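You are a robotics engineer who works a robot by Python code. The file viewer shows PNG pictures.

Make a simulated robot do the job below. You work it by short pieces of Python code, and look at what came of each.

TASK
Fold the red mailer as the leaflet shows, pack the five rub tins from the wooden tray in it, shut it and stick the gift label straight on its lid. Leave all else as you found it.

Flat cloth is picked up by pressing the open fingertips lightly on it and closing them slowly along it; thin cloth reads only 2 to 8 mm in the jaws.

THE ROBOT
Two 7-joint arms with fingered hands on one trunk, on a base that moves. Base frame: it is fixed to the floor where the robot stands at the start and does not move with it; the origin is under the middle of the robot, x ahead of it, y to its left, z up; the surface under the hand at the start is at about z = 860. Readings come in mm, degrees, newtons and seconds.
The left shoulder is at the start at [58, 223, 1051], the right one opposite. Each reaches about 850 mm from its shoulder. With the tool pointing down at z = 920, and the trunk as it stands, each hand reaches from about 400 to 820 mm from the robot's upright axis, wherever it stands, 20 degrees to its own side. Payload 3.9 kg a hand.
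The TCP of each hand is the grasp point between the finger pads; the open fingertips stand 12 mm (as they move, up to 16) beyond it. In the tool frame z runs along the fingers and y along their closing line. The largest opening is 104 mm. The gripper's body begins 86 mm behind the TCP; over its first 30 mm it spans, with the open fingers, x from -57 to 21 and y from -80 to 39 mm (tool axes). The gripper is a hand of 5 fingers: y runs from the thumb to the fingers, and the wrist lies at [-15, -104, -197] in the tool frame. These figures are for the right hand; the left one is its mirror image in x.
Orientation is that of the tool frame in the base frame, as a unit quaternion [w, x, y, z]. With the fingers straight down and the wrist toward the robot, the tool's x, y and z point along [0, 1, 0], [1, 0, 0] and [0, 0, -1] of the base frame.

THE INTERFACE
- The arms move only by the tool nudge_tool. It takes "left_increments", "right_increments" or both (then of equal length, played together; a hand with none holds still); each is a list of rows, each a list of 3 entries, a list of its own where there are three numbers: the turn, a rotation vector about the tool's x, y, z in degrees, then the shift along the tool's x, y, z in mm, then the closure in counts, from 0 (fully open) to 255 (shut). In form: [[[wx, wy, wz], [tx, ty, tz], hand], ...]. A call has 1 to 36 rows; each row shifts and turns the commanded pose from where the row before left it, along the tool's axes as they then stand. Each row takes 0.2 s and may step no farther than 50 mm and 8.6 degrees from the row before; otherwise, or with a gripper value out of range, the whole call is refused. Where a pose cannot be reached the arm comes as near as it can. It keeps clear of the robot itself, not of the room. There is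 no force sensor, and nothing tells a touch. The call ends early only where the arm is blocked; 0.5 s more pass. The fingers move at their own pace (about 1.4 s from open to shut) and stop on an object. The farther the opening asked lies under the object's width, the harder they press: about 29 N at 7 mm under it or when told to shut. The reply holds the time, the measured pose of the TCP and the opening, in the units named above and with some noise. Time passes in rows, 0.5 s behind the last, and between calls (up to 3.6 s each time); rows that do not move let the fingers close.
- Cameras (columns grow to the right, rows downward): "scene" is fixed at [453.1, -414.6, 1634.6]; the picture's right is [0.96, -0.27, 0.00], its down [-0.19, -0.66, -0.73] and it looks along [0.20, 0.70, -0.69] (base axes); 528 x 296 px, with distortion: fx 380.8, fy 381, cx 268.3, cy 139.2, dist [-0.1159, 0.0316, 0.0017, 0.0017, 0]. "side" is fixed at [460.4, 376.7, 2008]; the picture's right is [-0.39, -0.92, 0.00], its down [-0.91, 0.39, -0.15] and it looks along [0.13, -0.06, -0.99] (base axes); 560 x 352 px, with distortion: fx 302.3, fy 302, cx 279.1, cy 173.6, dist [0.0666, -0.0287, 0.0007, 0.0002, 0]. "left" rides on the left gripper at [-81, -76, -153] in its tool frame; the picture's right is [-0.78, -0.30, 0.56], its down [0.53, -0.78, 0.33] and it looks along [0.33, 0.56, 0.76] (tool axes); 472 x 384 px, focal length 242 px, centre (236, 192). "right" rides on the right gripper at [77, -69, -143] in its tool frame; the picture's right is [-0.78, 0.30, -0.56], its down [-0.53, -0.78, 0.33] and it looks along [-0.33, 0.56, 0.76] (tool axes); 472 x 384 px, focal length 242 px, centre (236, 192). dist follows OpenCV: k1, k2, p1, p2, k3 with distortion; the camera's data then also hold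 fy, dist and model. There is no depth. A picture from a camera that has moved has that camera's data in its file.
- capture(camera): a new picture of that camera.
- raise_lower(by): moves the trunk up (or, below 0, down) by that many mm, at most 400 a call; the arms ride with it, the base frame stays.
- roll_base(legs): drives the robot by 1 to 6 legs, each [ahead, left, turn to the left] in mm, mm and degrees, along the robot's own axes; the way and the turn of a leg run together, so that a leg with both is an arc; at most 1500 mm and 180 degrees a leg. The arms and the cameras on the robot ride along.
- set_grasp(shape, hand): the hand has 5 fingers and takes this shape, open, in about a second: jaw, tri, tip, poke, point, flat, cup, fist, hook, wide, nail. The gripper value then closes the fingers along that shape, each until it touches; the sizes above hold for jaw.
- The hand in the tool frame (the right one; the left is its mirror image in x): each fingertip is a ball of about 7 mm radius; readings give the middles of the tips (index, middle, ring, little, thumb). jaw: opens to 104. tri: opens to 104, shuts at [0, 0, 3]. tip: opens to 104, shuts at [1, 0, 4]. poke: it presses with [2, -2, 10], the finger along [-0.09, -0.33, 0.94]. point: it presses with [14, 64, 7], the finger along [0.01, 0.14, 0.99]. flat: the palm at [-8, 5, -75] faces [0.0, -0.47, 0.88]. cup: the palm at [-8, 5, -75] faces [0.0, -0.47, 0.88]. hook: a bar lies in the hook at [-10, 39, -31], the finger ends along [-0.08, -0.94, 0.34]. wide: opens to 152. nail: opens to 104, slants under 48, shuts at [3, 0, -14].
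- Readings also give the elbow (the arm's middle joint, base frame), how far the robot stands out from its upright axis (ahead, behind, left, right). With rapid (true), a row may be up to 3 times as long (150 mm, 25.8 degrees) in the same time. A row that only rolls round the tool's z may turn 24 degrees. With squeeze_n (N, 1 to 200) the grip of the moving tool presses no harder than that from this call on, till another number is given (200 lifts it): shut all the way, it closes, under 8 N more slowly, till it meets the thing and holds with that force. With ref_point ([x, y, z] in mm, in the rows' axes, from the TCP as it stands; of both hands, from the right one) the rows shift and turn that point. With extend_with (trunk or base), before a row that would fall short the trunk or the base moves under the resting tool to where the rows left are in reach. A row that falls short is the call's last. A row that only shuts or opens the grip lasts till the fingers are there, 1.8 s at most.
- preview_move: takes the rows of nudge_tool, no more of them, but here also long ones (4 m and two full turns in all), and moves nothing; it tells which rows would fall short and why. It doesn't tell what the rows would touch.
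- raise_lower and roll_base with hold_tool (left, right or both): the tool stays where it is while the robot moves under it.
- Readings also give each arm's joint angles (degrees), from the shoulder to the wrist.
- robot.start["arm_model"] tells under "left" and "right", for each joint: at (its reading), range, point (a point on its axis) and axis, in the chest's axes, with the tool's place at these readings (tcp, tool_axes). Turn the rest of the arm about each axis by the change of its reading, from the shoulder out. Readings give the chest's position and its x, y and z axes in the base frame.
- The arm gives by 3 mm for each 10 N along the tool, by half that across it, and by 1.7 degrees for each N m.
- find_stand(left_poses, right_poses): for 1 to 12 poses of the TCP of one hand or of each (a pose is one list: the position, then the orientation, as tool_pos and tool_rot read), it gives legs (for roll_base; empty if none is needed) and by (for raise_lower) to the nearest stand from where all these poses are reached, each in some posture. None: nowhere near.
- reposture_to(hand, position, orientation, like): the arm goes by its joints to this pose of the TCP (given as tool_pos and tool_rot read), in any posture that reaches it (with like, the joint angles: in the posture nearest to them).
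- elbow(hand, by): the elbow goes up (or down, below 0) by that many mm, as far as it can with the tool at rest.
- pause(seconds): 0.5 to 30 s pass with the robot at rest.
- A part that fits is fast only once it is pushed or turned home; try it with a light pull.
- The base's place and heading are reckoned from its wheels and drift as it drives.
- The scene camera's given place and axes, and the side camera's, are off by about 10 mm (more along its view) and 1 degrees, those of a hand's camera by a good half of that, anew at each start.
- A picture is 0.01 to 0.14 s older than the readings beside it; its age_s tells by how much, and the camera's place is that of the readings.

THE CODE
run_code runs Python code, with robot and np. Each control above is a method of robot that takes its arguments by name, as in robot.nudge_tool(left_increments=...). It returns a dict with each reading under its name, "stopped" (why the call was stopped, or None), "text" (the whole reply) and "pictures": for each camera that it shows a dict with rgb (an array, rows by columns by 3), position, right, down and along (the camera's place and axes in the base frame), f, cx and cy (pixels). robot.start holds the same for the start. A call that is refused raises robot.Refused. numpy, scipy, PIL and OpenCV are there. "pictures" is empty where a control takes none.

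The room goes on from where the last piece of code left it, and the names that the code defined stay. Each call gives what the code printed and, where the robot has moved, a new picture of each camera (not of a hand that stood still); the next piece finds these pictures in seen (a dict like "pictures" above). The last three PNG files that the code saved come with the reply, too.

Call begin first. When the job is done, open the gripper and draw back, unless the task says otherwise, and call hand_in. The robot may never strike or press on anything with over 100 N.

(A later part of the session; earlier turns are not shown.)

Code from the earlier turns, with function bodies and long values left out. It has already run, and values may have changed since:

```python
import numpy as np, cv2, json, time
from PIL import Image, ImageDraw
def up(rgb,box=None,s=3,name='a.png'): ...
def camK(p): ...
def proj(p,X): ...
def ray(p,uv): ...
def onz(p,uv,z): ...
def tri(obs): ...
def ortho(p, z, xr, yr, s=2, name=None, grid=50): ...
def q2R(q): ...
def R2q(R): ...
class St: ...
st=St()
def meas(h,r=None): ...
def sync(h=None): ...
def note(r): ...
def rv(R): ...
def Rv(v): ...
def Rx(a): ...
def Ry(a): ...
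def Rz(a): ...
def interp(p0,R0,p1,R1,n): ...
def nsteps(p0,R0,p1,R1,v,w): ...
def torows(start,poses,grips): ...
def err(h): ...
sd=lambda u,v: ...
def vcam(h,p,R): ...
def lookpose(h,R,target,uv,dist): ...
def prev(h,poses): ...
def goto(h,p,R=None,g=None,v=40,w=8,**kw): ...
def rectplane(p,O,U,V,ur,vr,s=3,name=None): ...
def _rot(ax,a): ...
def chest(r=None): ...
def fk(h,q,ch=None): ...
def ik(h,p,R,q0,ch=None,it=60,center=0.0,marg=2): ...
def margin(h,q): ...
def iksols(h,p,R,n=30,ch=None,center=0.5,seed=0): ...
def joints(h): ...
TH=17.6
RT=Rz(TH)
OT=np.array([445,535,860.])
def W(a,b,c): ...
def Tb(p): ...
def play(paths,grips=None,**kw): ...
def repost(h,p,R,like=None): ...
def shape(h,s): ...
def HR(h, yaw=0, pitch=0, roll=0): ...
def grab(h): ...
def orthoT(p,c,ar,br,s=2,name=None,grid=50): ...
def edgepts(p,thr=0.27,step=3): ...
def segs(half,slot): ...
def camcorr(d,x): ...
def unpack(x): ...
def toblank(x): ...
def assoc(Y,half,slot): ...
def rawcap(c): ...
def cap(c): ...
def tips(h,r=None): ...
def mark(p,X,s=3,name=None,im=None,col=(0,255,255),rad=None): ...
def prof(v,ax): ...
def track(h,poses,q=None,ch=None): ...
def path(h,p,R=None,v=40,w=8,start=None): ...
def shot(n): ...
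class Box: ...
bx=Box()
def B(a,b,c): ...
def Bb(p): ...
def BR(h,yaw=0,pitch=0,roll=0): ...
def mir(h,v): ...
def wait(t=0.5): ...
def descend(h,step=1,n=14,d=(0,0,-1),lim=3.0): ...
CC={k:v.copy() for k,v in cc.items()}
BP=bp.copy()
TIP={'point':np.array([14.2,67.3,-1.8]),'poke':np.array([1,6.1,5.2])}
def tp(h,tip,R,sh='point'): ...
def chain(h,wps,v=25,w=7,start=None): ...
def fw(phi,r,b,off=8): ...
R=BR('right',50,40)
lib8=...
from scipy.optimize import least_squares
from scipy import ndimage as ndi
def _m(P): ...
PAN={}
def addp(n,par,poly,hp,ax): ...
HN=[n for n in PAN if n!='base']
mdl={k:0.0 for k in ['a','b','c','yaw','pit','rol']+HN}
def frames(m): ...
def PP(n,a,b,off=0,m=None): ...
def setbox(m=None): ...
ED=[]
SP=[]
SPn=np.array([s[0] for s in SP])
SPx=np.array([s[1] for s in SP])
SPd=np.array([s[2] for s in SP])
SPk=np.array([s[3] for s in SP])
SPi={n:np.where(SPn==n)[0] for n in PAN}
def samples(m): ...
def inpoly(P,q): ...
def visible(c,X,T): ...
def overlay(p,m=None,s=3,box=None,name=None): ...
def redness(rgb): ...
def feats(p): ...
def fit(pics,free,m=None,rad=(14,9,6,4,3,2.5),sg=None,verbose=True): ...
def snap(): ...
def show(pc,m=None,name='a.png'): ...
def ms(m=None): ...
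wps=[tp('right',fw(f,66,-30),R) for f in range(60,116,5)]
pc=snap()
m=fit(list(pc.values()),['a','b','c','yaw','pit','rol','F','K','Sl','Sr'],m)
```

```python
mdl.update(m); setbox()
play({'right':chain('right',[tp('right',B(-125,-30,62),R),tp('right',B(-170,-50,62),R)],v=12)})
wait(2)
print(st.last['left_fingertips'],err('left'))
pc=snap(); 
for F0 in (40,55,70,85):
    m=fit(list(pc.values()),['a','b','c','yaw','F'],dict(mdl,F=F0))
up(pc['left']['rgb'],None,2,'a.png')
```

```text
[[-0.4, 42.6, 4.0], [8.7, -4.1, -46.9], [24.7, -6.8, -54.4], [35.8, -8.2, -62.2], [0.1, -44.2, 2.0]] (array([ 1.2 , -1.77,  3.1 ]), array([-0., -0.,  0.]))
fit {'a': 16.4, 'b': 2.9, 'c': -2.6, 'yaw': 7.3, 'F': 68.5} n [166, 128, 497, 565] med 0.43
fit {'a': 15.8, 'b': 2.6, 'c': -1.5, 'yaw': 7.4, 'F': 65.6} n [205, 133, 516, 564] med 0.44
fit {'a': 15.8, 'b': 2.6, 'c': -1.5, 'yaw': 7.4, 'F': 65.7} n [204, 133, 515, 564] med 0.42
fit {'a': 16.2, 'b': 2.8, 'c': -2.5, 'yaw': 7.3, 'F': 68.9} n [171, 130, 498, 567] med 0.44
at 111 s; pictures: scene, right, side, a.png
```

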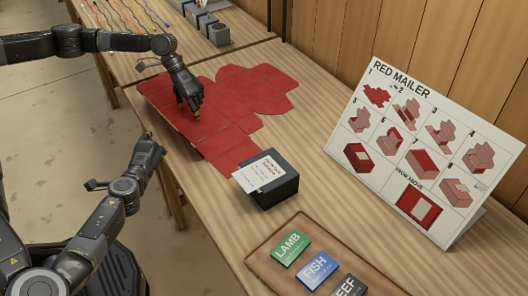

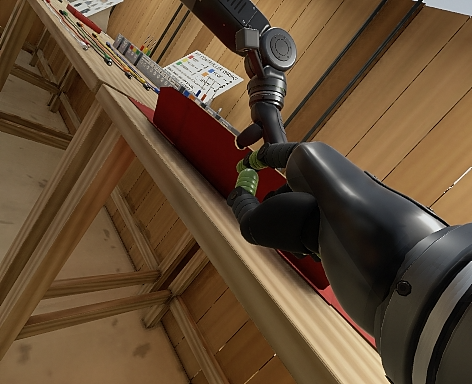

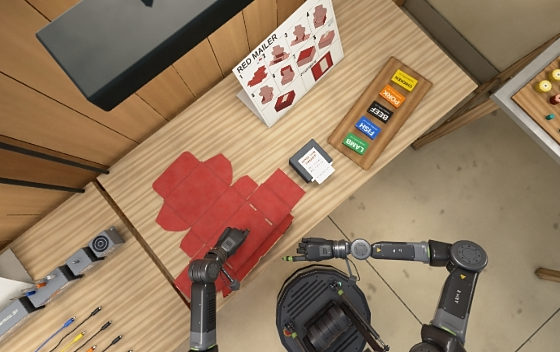

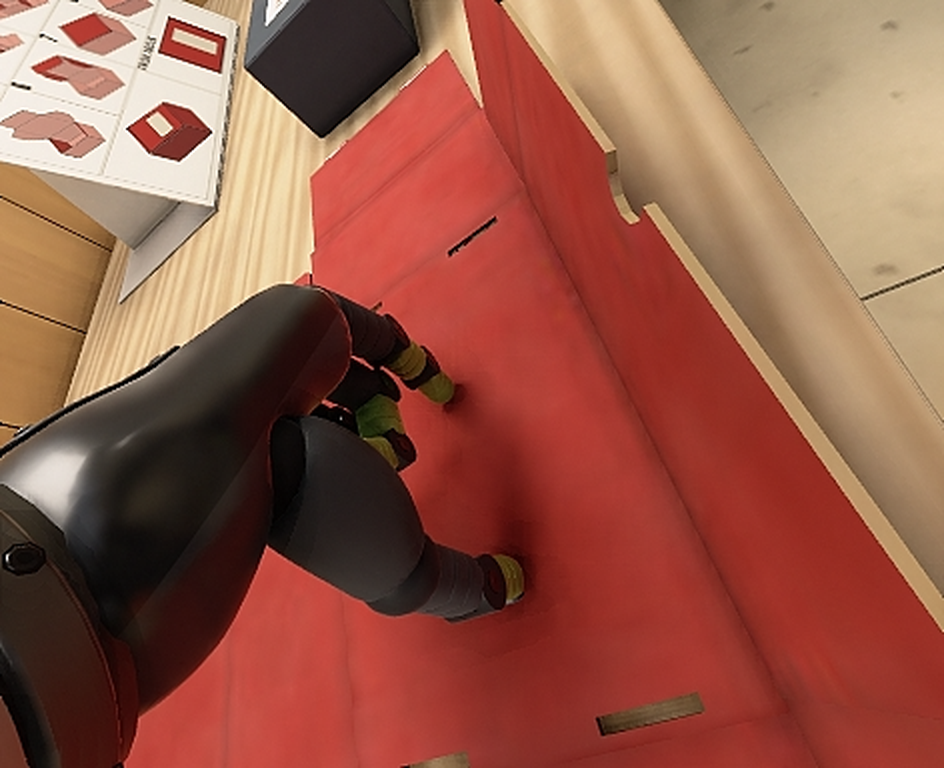

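```python
mdl.update(a=15.8,b=2.8,c=-0.5,yaw=7.4,pit=0,rol=0,F=66,K=0,Sl=0,Sr=0); setbox()
p,Q=st.cmd['left']; goto('left',p+[0,0,30],v=15)
shape('left','jaw')
goto('left',B(28,-15,40),BR('left',80),g=255,squeeze_n=12)
goto('left',B(28,-15,16),v=12); print(st.last['left_fingertips'])
goto('left',B(28,-15,7),v=3); print(st.last['left_fingertips'])
TIP['point']=np.array(st.last['right_fingertips'][0])
R=BR('right',45,35)
wps=[tp('right',fw(55,70,-28),R)]
play({'right':chain('right',wps,v=20)})
wps=[tp('right',fw(f,70-(f-60)*0.15,-28,8.5),R) for f in range(60,126,5)]+[tp('right',fw(128,60,-28,8.5),R)]
play({'right':chain('right',wps,v=8)})
print(Bb(tips('right'))[0],err('right'),st.last['left_fingertips'],err('left'))
pc=snap(); m=dict(mdl,F=124); m=fit(list(pc.values()),['a','b','c','yaw','F'],m); show(pc,m)
```

```text
left at [442.9 557.8 901.6] err [0.2  0.93 0.6 ] [ 0.14 -0.08 -0.14] w 71.2
left jaw [[-5.8, 58.5, 2.6], [11.0, 55.6, 4.6], [27.3, 52.9, 2.2], [43.4, 46.8, -14.0], [-0.6, -58.5, 2.0]] 97.8
left at [491.9 539.5 903.3] err [ 0.97 -1.19  1.3 ] [-0.21  0.29 -0.45] w 75.6
left at [491.3 540.6 877.6] err [ 0.37 -0.09 -0.4 ] [ 0.07  0.14 -0.2 ] w 44.7
[[-5.4, 28.2, 3.6], [11.3, 28.6, 3.9], [26.8, 34.3, 1.1], [42.8, 43.4, -12.0], [0.1, -28.8, 3.2]]
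left at [492.5 538.5 875.3] err [ 1.57 -2.19  6.3 ] [-0.47 -0.03 -0.2 ] w 9.8
[[-6.4, 8.3, 5.0], [11.0, 8.9, 3.6], [26.5, 8.9, 1.4], [42.8, 43.4, -12.0], [0.0, -17.1, 3.2]]
[-44.69 -26.48  57.45] (array([-0.19, -1.14,  0.99]), array([ 0.48, -0.59,  0.52])) [[-5.8, 2.0, 4.2], [11.2, 1.2, 1.6], [27.1, 4.6, -0.5], [42.8, 43.4, -12.0], [1.3, -5.7, 1.8]] (array([-0.43,  0.61,  6.1 ]), array([-0.03,  0.11, -0.2 ]))
fit {'a': 16.3, 'b': 2.5, 'c': -1.4, 'yaw': 7.5, 'F': 121.3} n [116, 154, 485, 458] med 0.48
at 121 s; pictures: scene, right, left, side, a.png
```

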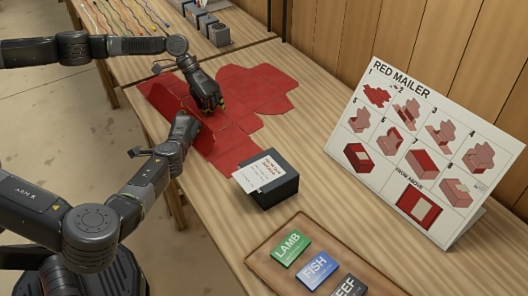

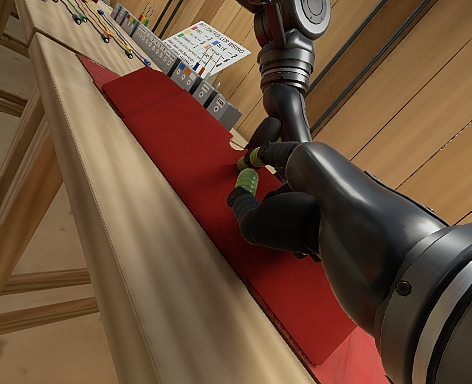

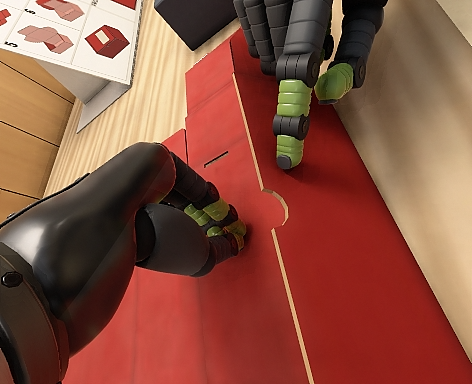

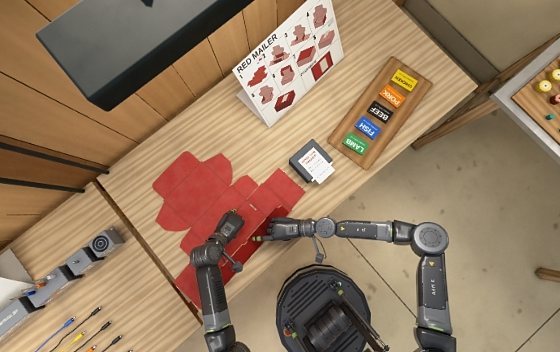

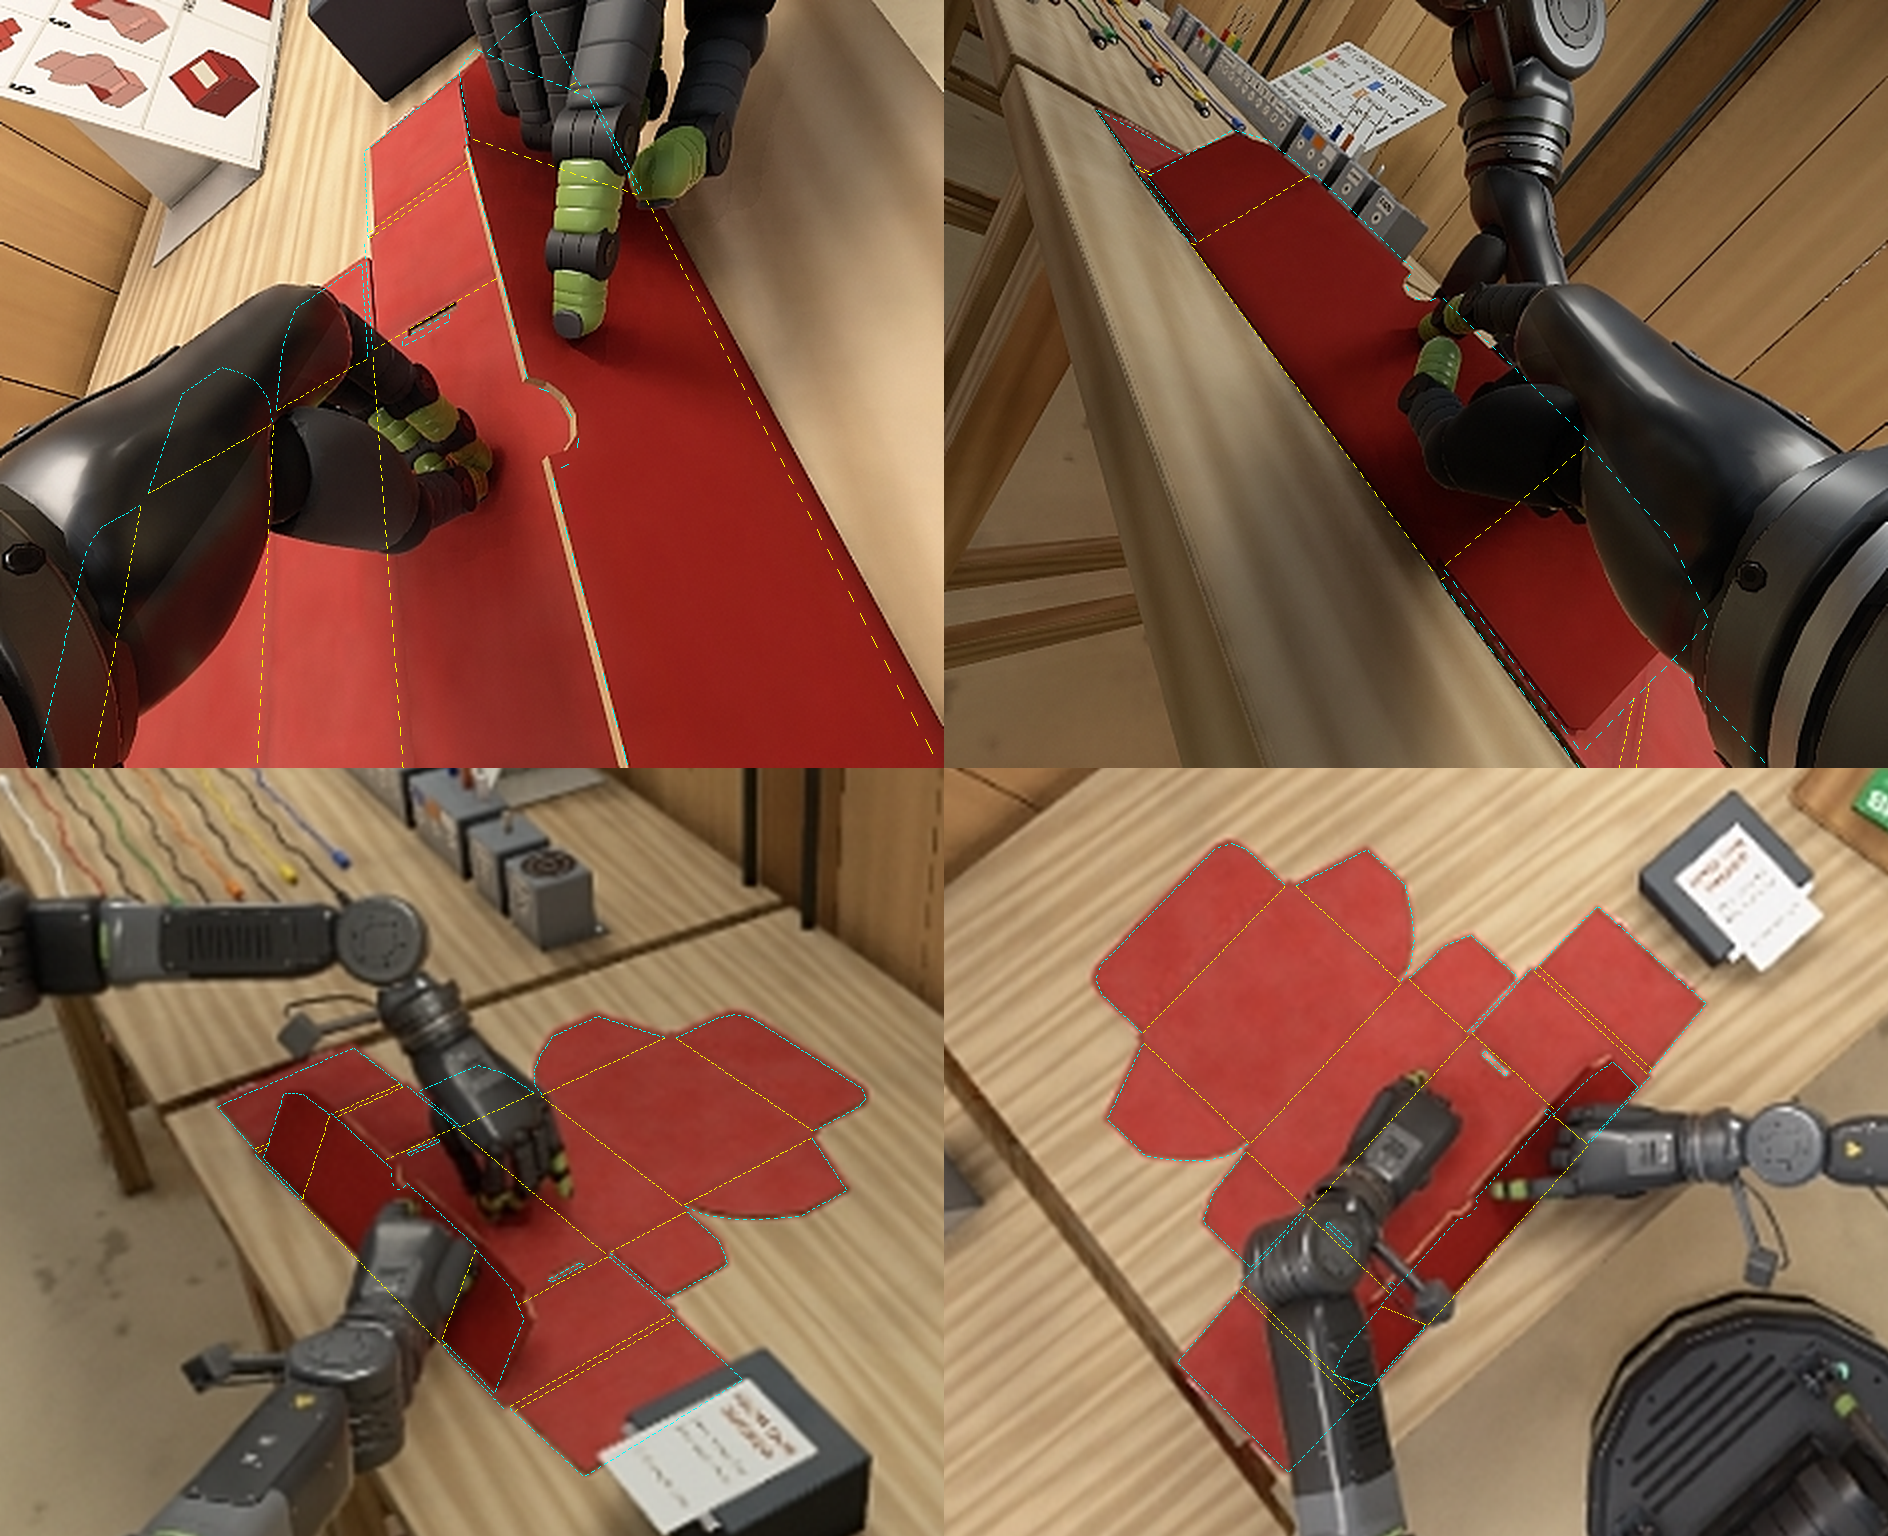

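```python
play({'right':chain('right',[tp('right',fw(133,60,-28,8.5),R)],v=3)}); wait(1)
pc=snap(); m=fit(list(pc.values()),['a','b','c','yaw','F','Fer','Fel'],dict(mdl,F=128))
wps=[tp('right',fw(f,62,-28,8.5),R) for f in range(125,60,-8)]+[tp('right',B(-150,-50,70),R)]
play({'right':chain('right',wps,v=15)}); wait(2)
pc=snap(); m=fit(list(pc.values()),['a','b','c','yaw','F','Fer','Fel'],dict(mdl,F=90)); show(pc,m)
```

```text
fit {'a': 16.4, 'b': 2.8, 'c': -1.2, 'yaw': 7.4, 'F': 126.3, 'Fer': 7.3, 'Fel': -0.5} n [117, 168, 492, 461] med 0.45
fit {'a': 17.2, 'b': 2.7, 'c': -0.6, 'yaw': 7.5, 'F': 92.0, 'Fer': 0.2, 'Fel': -4.1} n [191, 165, 514, 498] med 0.27
at 128 s; pictures: scene, right, side, a.png
```

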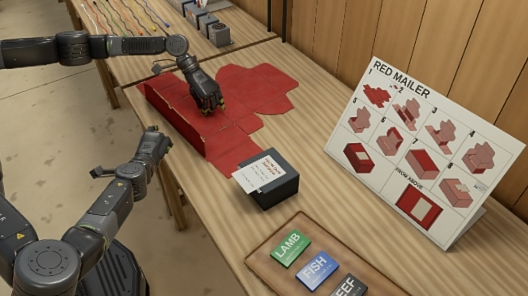

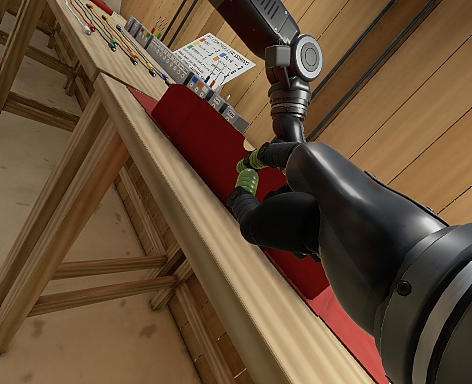

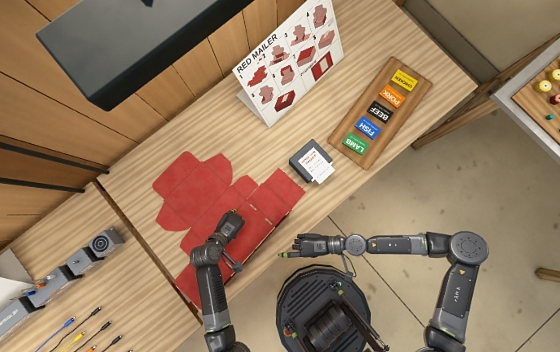

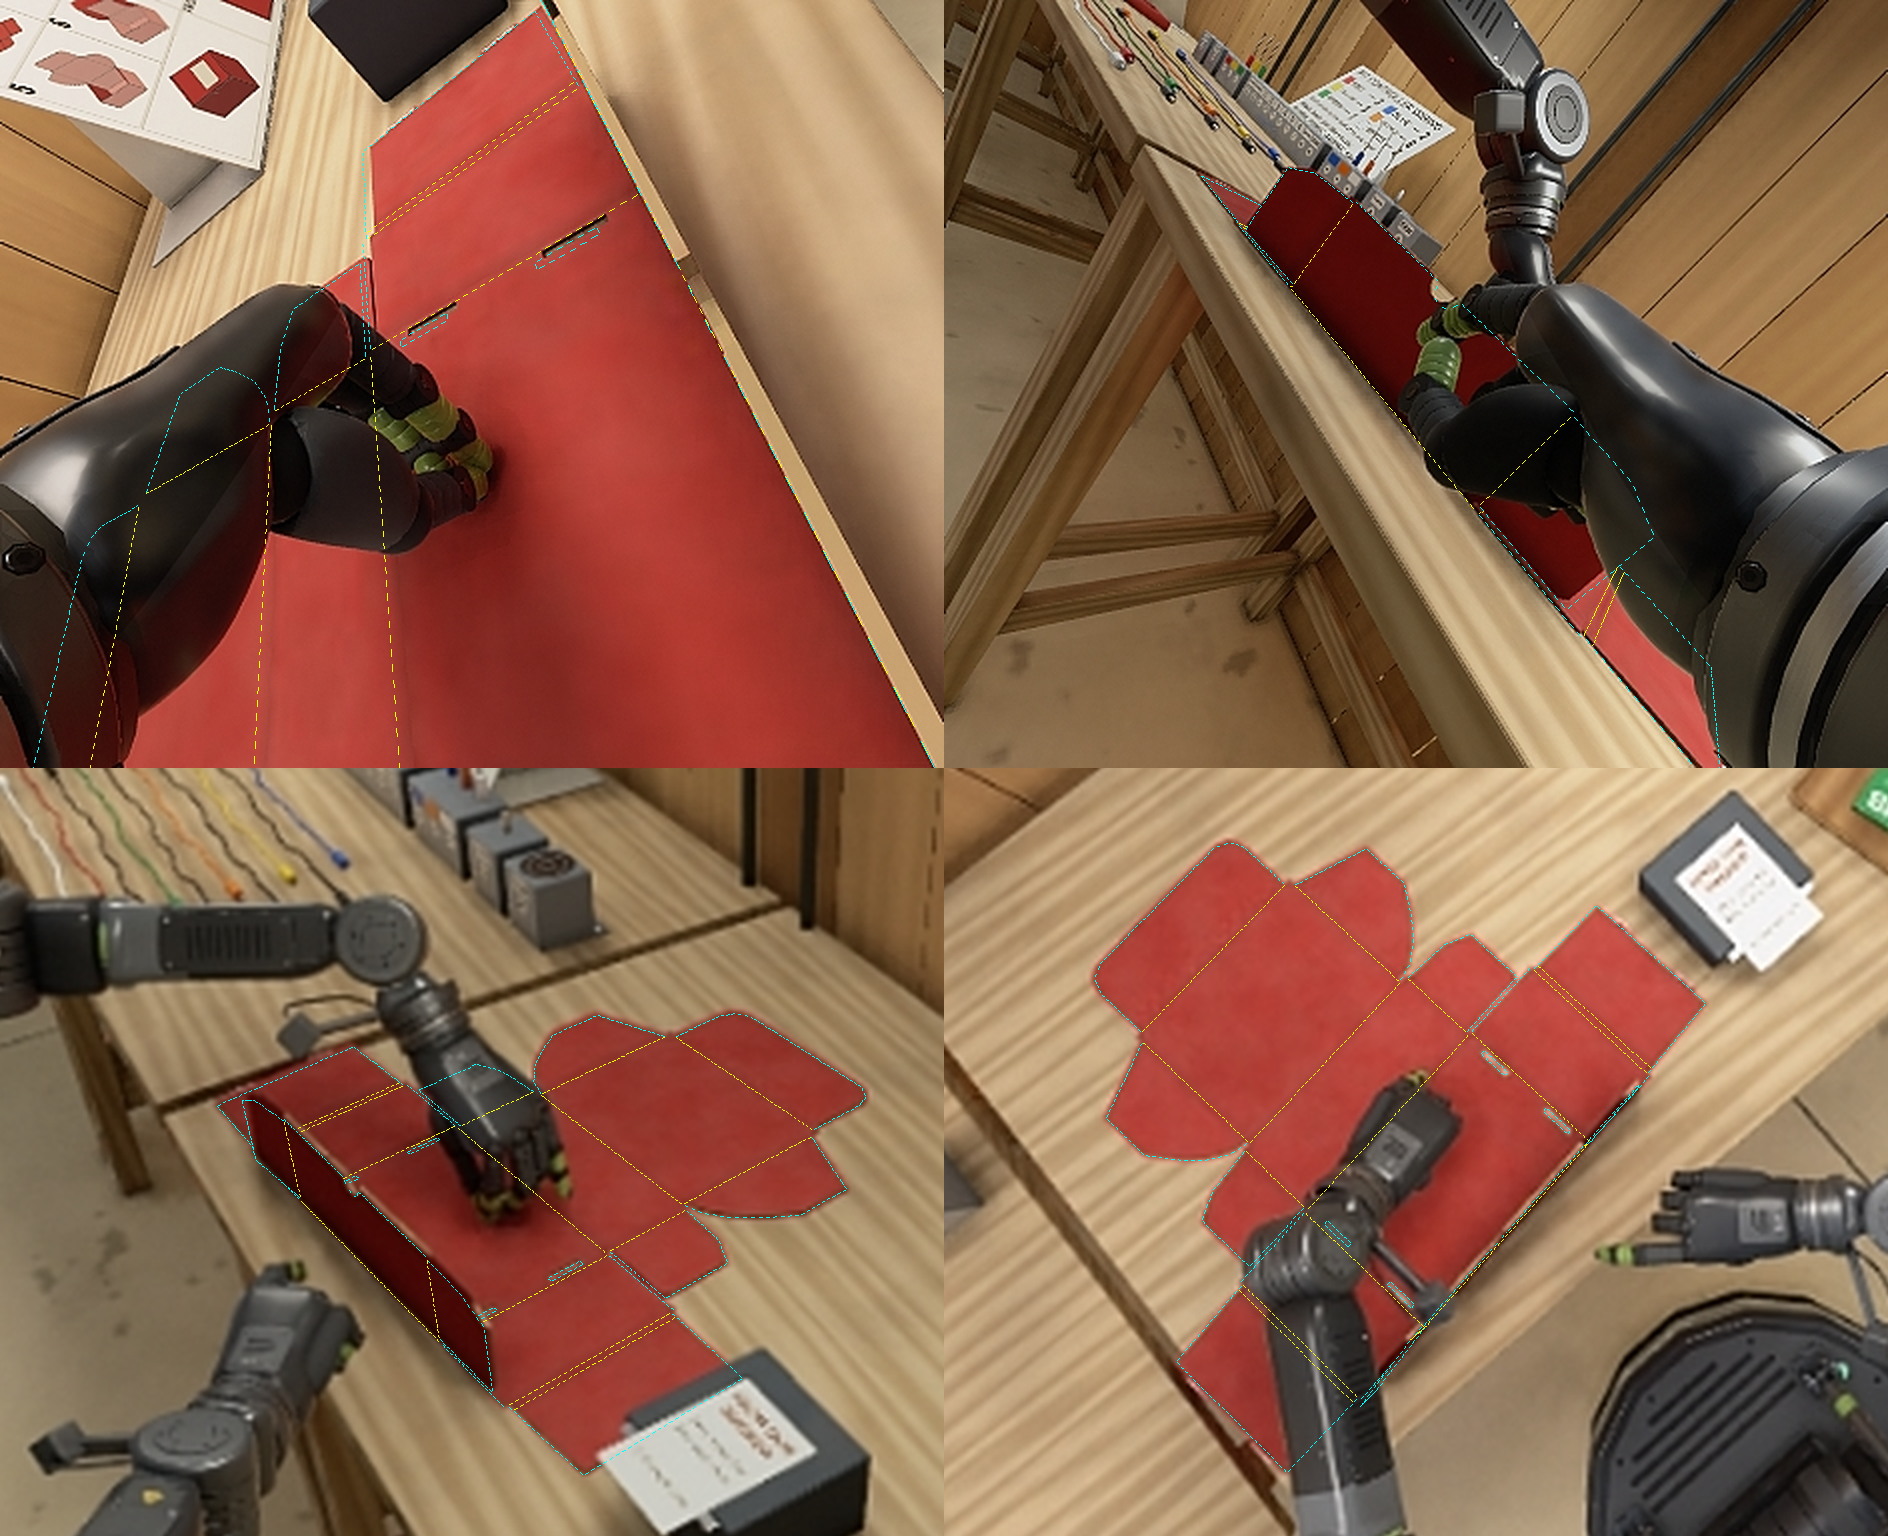

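```python
mdl.update(a=16.6,b=2.7,c=-0.5,yaw=7.5,F=91); setbox()
goto('left',B(28,-15,130),v=25); goto('left',B(0,180,220),BR('left',50,10))
def chest_at(a,b,yaw,h=100):
    R=RT@Rz(yaw); o=W(a,b,0); o[2]=0
    cx=np.interp(h,[0,100],[22.3,-11.5]); pit=np.interp(h,[0,100],[9.64,3.0])
    return o+R@[cx,0,1059+h], R@Ry(pit)
def bestq(h,p,R,ch):
    best=None
    for q0 in ([80,30,-80,80,70,-55,0],[60,30,-60,80,50,-30,20],[70,20,-70,60,95,-60,-50]):
        q,a,b=ik(h,p,R,q0,ch,center=.4,it=50)
        if a<1 and b<.5 and (best is None or margin(h,q)>margin(h,best)): best=q
    return best
sv=(bx.o,bx.R); bx.o=W(-35,0,2); bx.R=RT
def kw(phi,r,b,off=8.5):
    f=np.radians(phi); return B(75+r*np.cos(f)+off*np.sin(f),b,r*np.sin(f)-off*np.cos(f))
tests=[('left',tp('left',B(235,150,12),BR('left',65,35))),('left',tp('left',kw(50,160,145),BR('left',70,35))),('left',tp('left',kw(95,160,145),BR('left',80,35))),
('left',tp('left',kw(60,62,85),BR('left',105,35))),('left',tp('left',kw(128,62,85),BR('left',105,35))),
('right',(B(-75,0,55),BR('right',0))),('right',(B(-75,0,110),BR('right',0,20))),('right',(B(-20,0,10),BR('right',10)))]
for stand in [(-450,100,-15,100),(-450,200,-25,100),(-450,300,-35,100),(-450,200,-25,30),(-480,200,-25,30),(-480,300,-30,30),(-480,100,-20,30)]:
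    ch=chest_at(*stand); out=[]
    for h,(p,R) in tests:
        q=bestq(h,p,R,ch); out.append(None if q is None else (round(margin(h,q)),round(q[3])))
    print(stand,out)
bx.o,bx.R=sv
```

```text
left at [493.1 540.4 992.4] err [ 1.37 -0.49  0.4 ] [-0.07  0.22 -0.2 ] w 0.0
left at [ 381.9  705.9 1081.8] err [-1.75  0.3  -0.2 ] [-0.09 -0.2   0.14] w 0.0
(-450, 100, -15, 100) [(59, 70), (55, 89), (36, 108), (29, 60), (36, 83), (12, 132), None, (24, 120)]
(-450, 200, -25, 100) [(62, 82), (44, 100), (26, 118), (39, 70), (48, 91), (15, 129), (3, 141), (30, 114)]
(-450, 300, -35, 100) [(56, 88), (39, 105), (21, 123), (48, 75), (51, 93), (27, 117), (14, 130), (43, 101)]
(-450, 200, -25, 30) [(49, 95), (36, 108), (20, 124), (41, 84), (42, 102), (10, 134), None, (23, 121)]
(-480, 200, -25, 30) [(57, 87), (43, 101), (26, 118), (37, 75), (46, 95), (17, 127), (4, 140), (29, 115)]
(-480, 300, -30, 30) [(54, 90), (41, 103), (24, 120), (44, 74), (51, 93), (24, 120), (11, 133), (37, 107)]
(-480, 100, -20, 30) [(60, 80), (50, 94), (33, 111), (29, 70), (36, 91), (17, 127), (6, 138), (28, 116)]
at 132 s; pictures: scene, left, side
```

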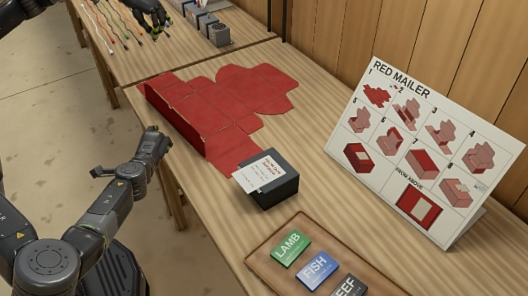

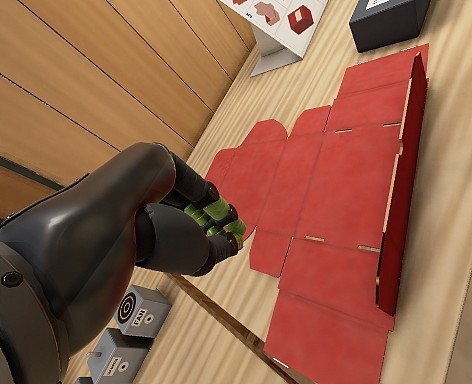

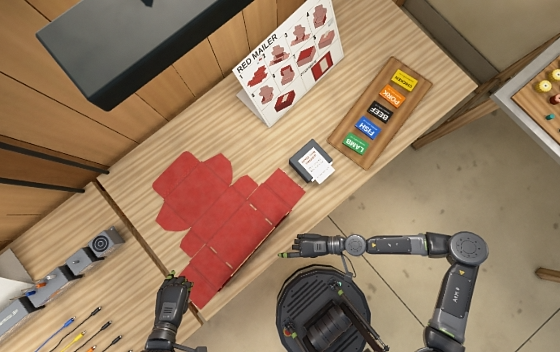

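```python
lib9 = r'''
st.fix=np.zeros(3)
def fixcam(d,f):
    o=dict(d); Q=Rz(f[2]); o['position']=OT+Q@(d['position']-OT)+RT@[f[0],f[1],0]
    for k in ['right','down','along']: o[k]=Q@d[k]
    return o
def cap(c):
    d=camcorr(rawcap(c),CC[c]); d['h']=c
    return fixcam(d,st.fix) if c in('scene','side') else d
def where():
    x,y,th=st.last['robot x, y, heading']; return np.r_[Tb([x,y,860])[:2],th-TH]
def drive(a,b,yaw):
    w=where(); d=Rz(-w[2])[:2,:2]@(np.array([a,b])-w[:2]); legs=[]
    if np.linalg.norm(d)>1: legs.append([float(d[0]),float(d[1]),0])
    if abs(yaw-w[2])>.3: legs.append([0,0,float(yaw-w[2])])
    r=note(robot.roll_base(legs=legs)); sync(); print('stand',where(),[l for l in r['text'].split('\n') if not l.startswith(('time_s','left_','right_','trunk travel','robot x','stands out','chest '))])
def rereg(hp,fp,m=None):
    # hand pictures give the box in the robot's frame; shift the fixed cameras to agree
    m=m or mdl
    mh=fit(hp,['a','b','yaw'],m,rad=(20,14,9,6,4,3,2.5)); mf=fit(fp,['a','b','yaw'],m)
    dth=mh['yaw']-mf['yaw']; Q=Rz(dth)[:2,:2]; d=np.array([mh['a'],mh['b']])-Q@[mf['a'],mf['b']]
    st.fix=np.r_[Q@st.fix[:2]+d,st.fix[2]+dth]; print('fix',st.fix); return mh
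'''
open('lib9.py','w').write(lib9); exec(lib9)
play({'right':chain('right',[tp('right',B(-150,-70,150),R),(B(-140,-170,240),BR('right',30,10))],v=40)})
shape('right','jaw')
drive(-520,230,-25)
goto('right',B(-60,-120,200),BR('right',5,5))
pc=snap(); m=rereg([pc['left'],pc['right']],[pc['scene'],pc['side']]); pc=snap(); show(pc,m)
```

```text
right jaw [[6.0, 58.2, 3.4], [-11.8, 54.2, 5.1], [-28.7, 49.3, 2.5], [-43.2, 45.3, -14.0], [2.9, -52.2, 3.7]] 93.7
stand [-520.78  224.89  -24.3 ] []
right at [ 456.1  408.8 1062.5] err [-0.48  0.33  0.5 ] [-0.05 -0.13 -0.01] w 101.0
fit {'a': 16.4, 'b': 3.7, 'yaw': 7.5} n [410, 407] med 0.51
fit {'a': 17.3, 'b': 3.0, 'yaw': 7.5} n [537, 522] med 0.36
fix [-0.98  0.77 -0.04]
at 141 s; pictures: scene, right, left, side, a.png
```

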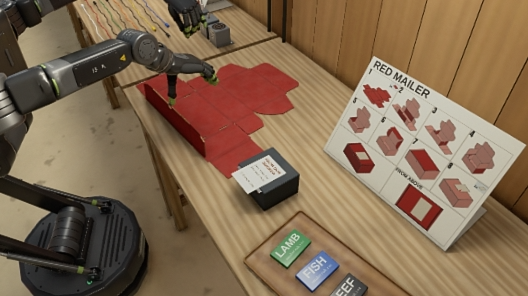

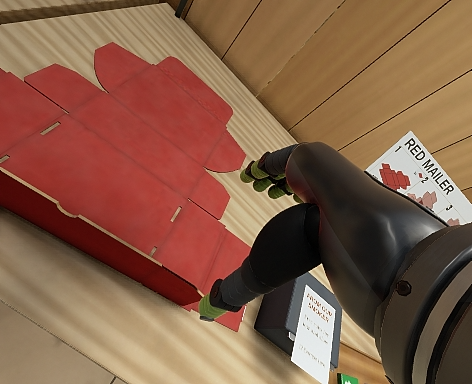

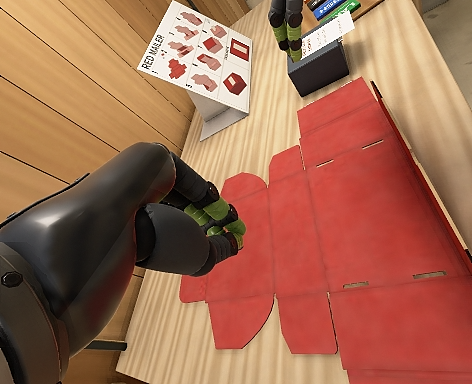

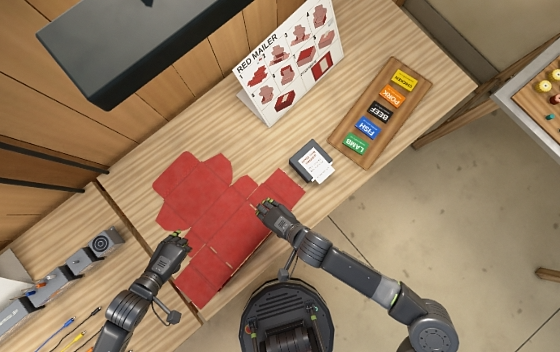

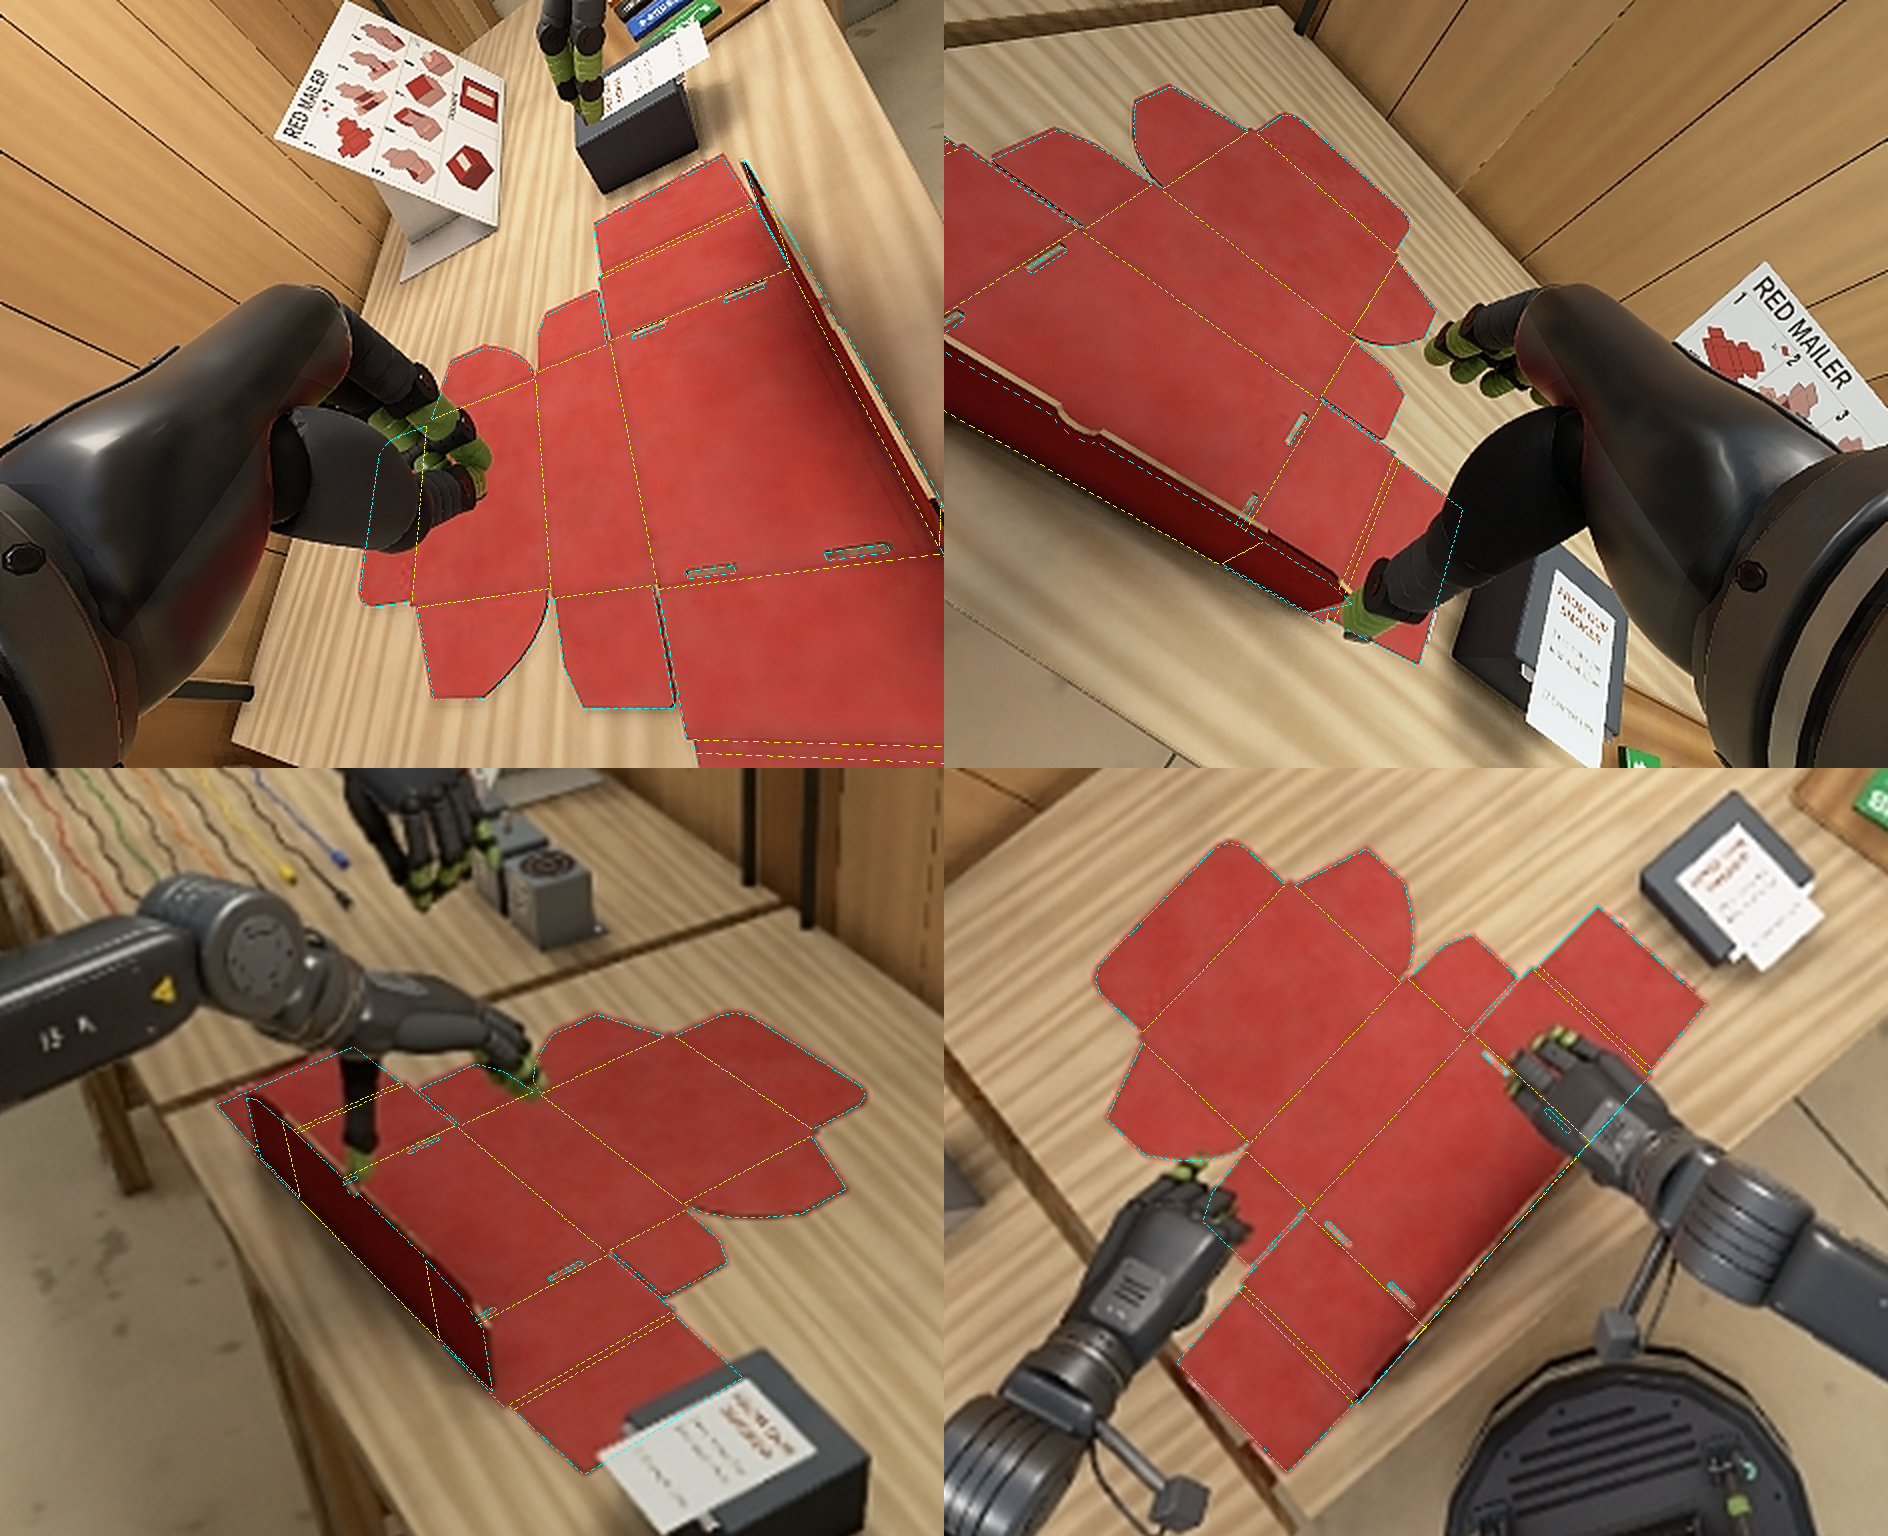

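```python
mdl.update(m); mdl['F']=92; setbox()
goto('left',B(60,260,200),BR('left',55,25)); shape('left','point')
R=BR('right',0)
goto('right',B(-73,-25,125),R,g=140)
goto('right',B(-73,-25,57),R,v=15)
goto('right',B(-73,-25,57),R,g=255,squeeze_n=25); wait(0.5)
print(st.last['right_fingertips'],st.last['right_gripper_width'])
goto('right',B(-73,-25,63),R,v=3)
bx.o=W(-30,0,2); bx.R=RT
goto('right',B(-73,-25,63),BR('right',0),v=8,w=1.2)
pc=snap(); m=fit(list(pc.values()),['a','b','c','yaw','pit','rol','F','K'],dict(mdl,a=-30,b=0,yaw=0,c=3,pit=1,F=90)); show(pc,m)
```

```text
left at [ 404.2  801.6 1061.6] err [ 0.66 -2.82 -0.4 ] [-0.15  0.28  0.23] w 0.0
left point [[-13.9, 67.3, -1.6], [10.1, -6.8, -53.7], [25.2, -10.8, -56.8], [36.9, -9.8, -59.1], [-19.1, 32.9, -25.6]] 0.0
right at [405.3 492.3 987.2] err [1.35 2.39 0.2 ] [-0.12 -0.19  0.39] w 47.2
right at [404.7 491.1 918.6] err [ 0.75  1.19 -0.4 ] [-0.06 -0.1   0.39] w 47.6
right at [404.4 491.1 918.9] err [ 0.45  1.19 -0.1 ] [-0.22 -0.13  0.49] w 0.1
[[7.3, 4.6, 3.2], [-10.4, 2.8, 4.6], [-27.6, 2.4, 0.3], [-41.1, 1.0, -13.1], [2.8, -8.0, 2.0]] 0.1
right at [406.1 491.7 924.8] err [ 2.15  1.79 -0.2 ] [-0.12 -0.19  0.49] w 0.1
right at [355.8 480.8 924.2] err [ 1.42  0.77 -0.8 ] [0.   0.   0.06] w 0.1
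fit {'a': -24.4, 'b': -9.1, 'c': 2.9, 'yaw': -8.5, 'pit': -0.9, 'rol': -0.2, 'F': 94.0, 'K': -1.9} n [341, 369, 491, 574] med 0.49
at 154 s; pictures: scene, right, left, side, a.png
```

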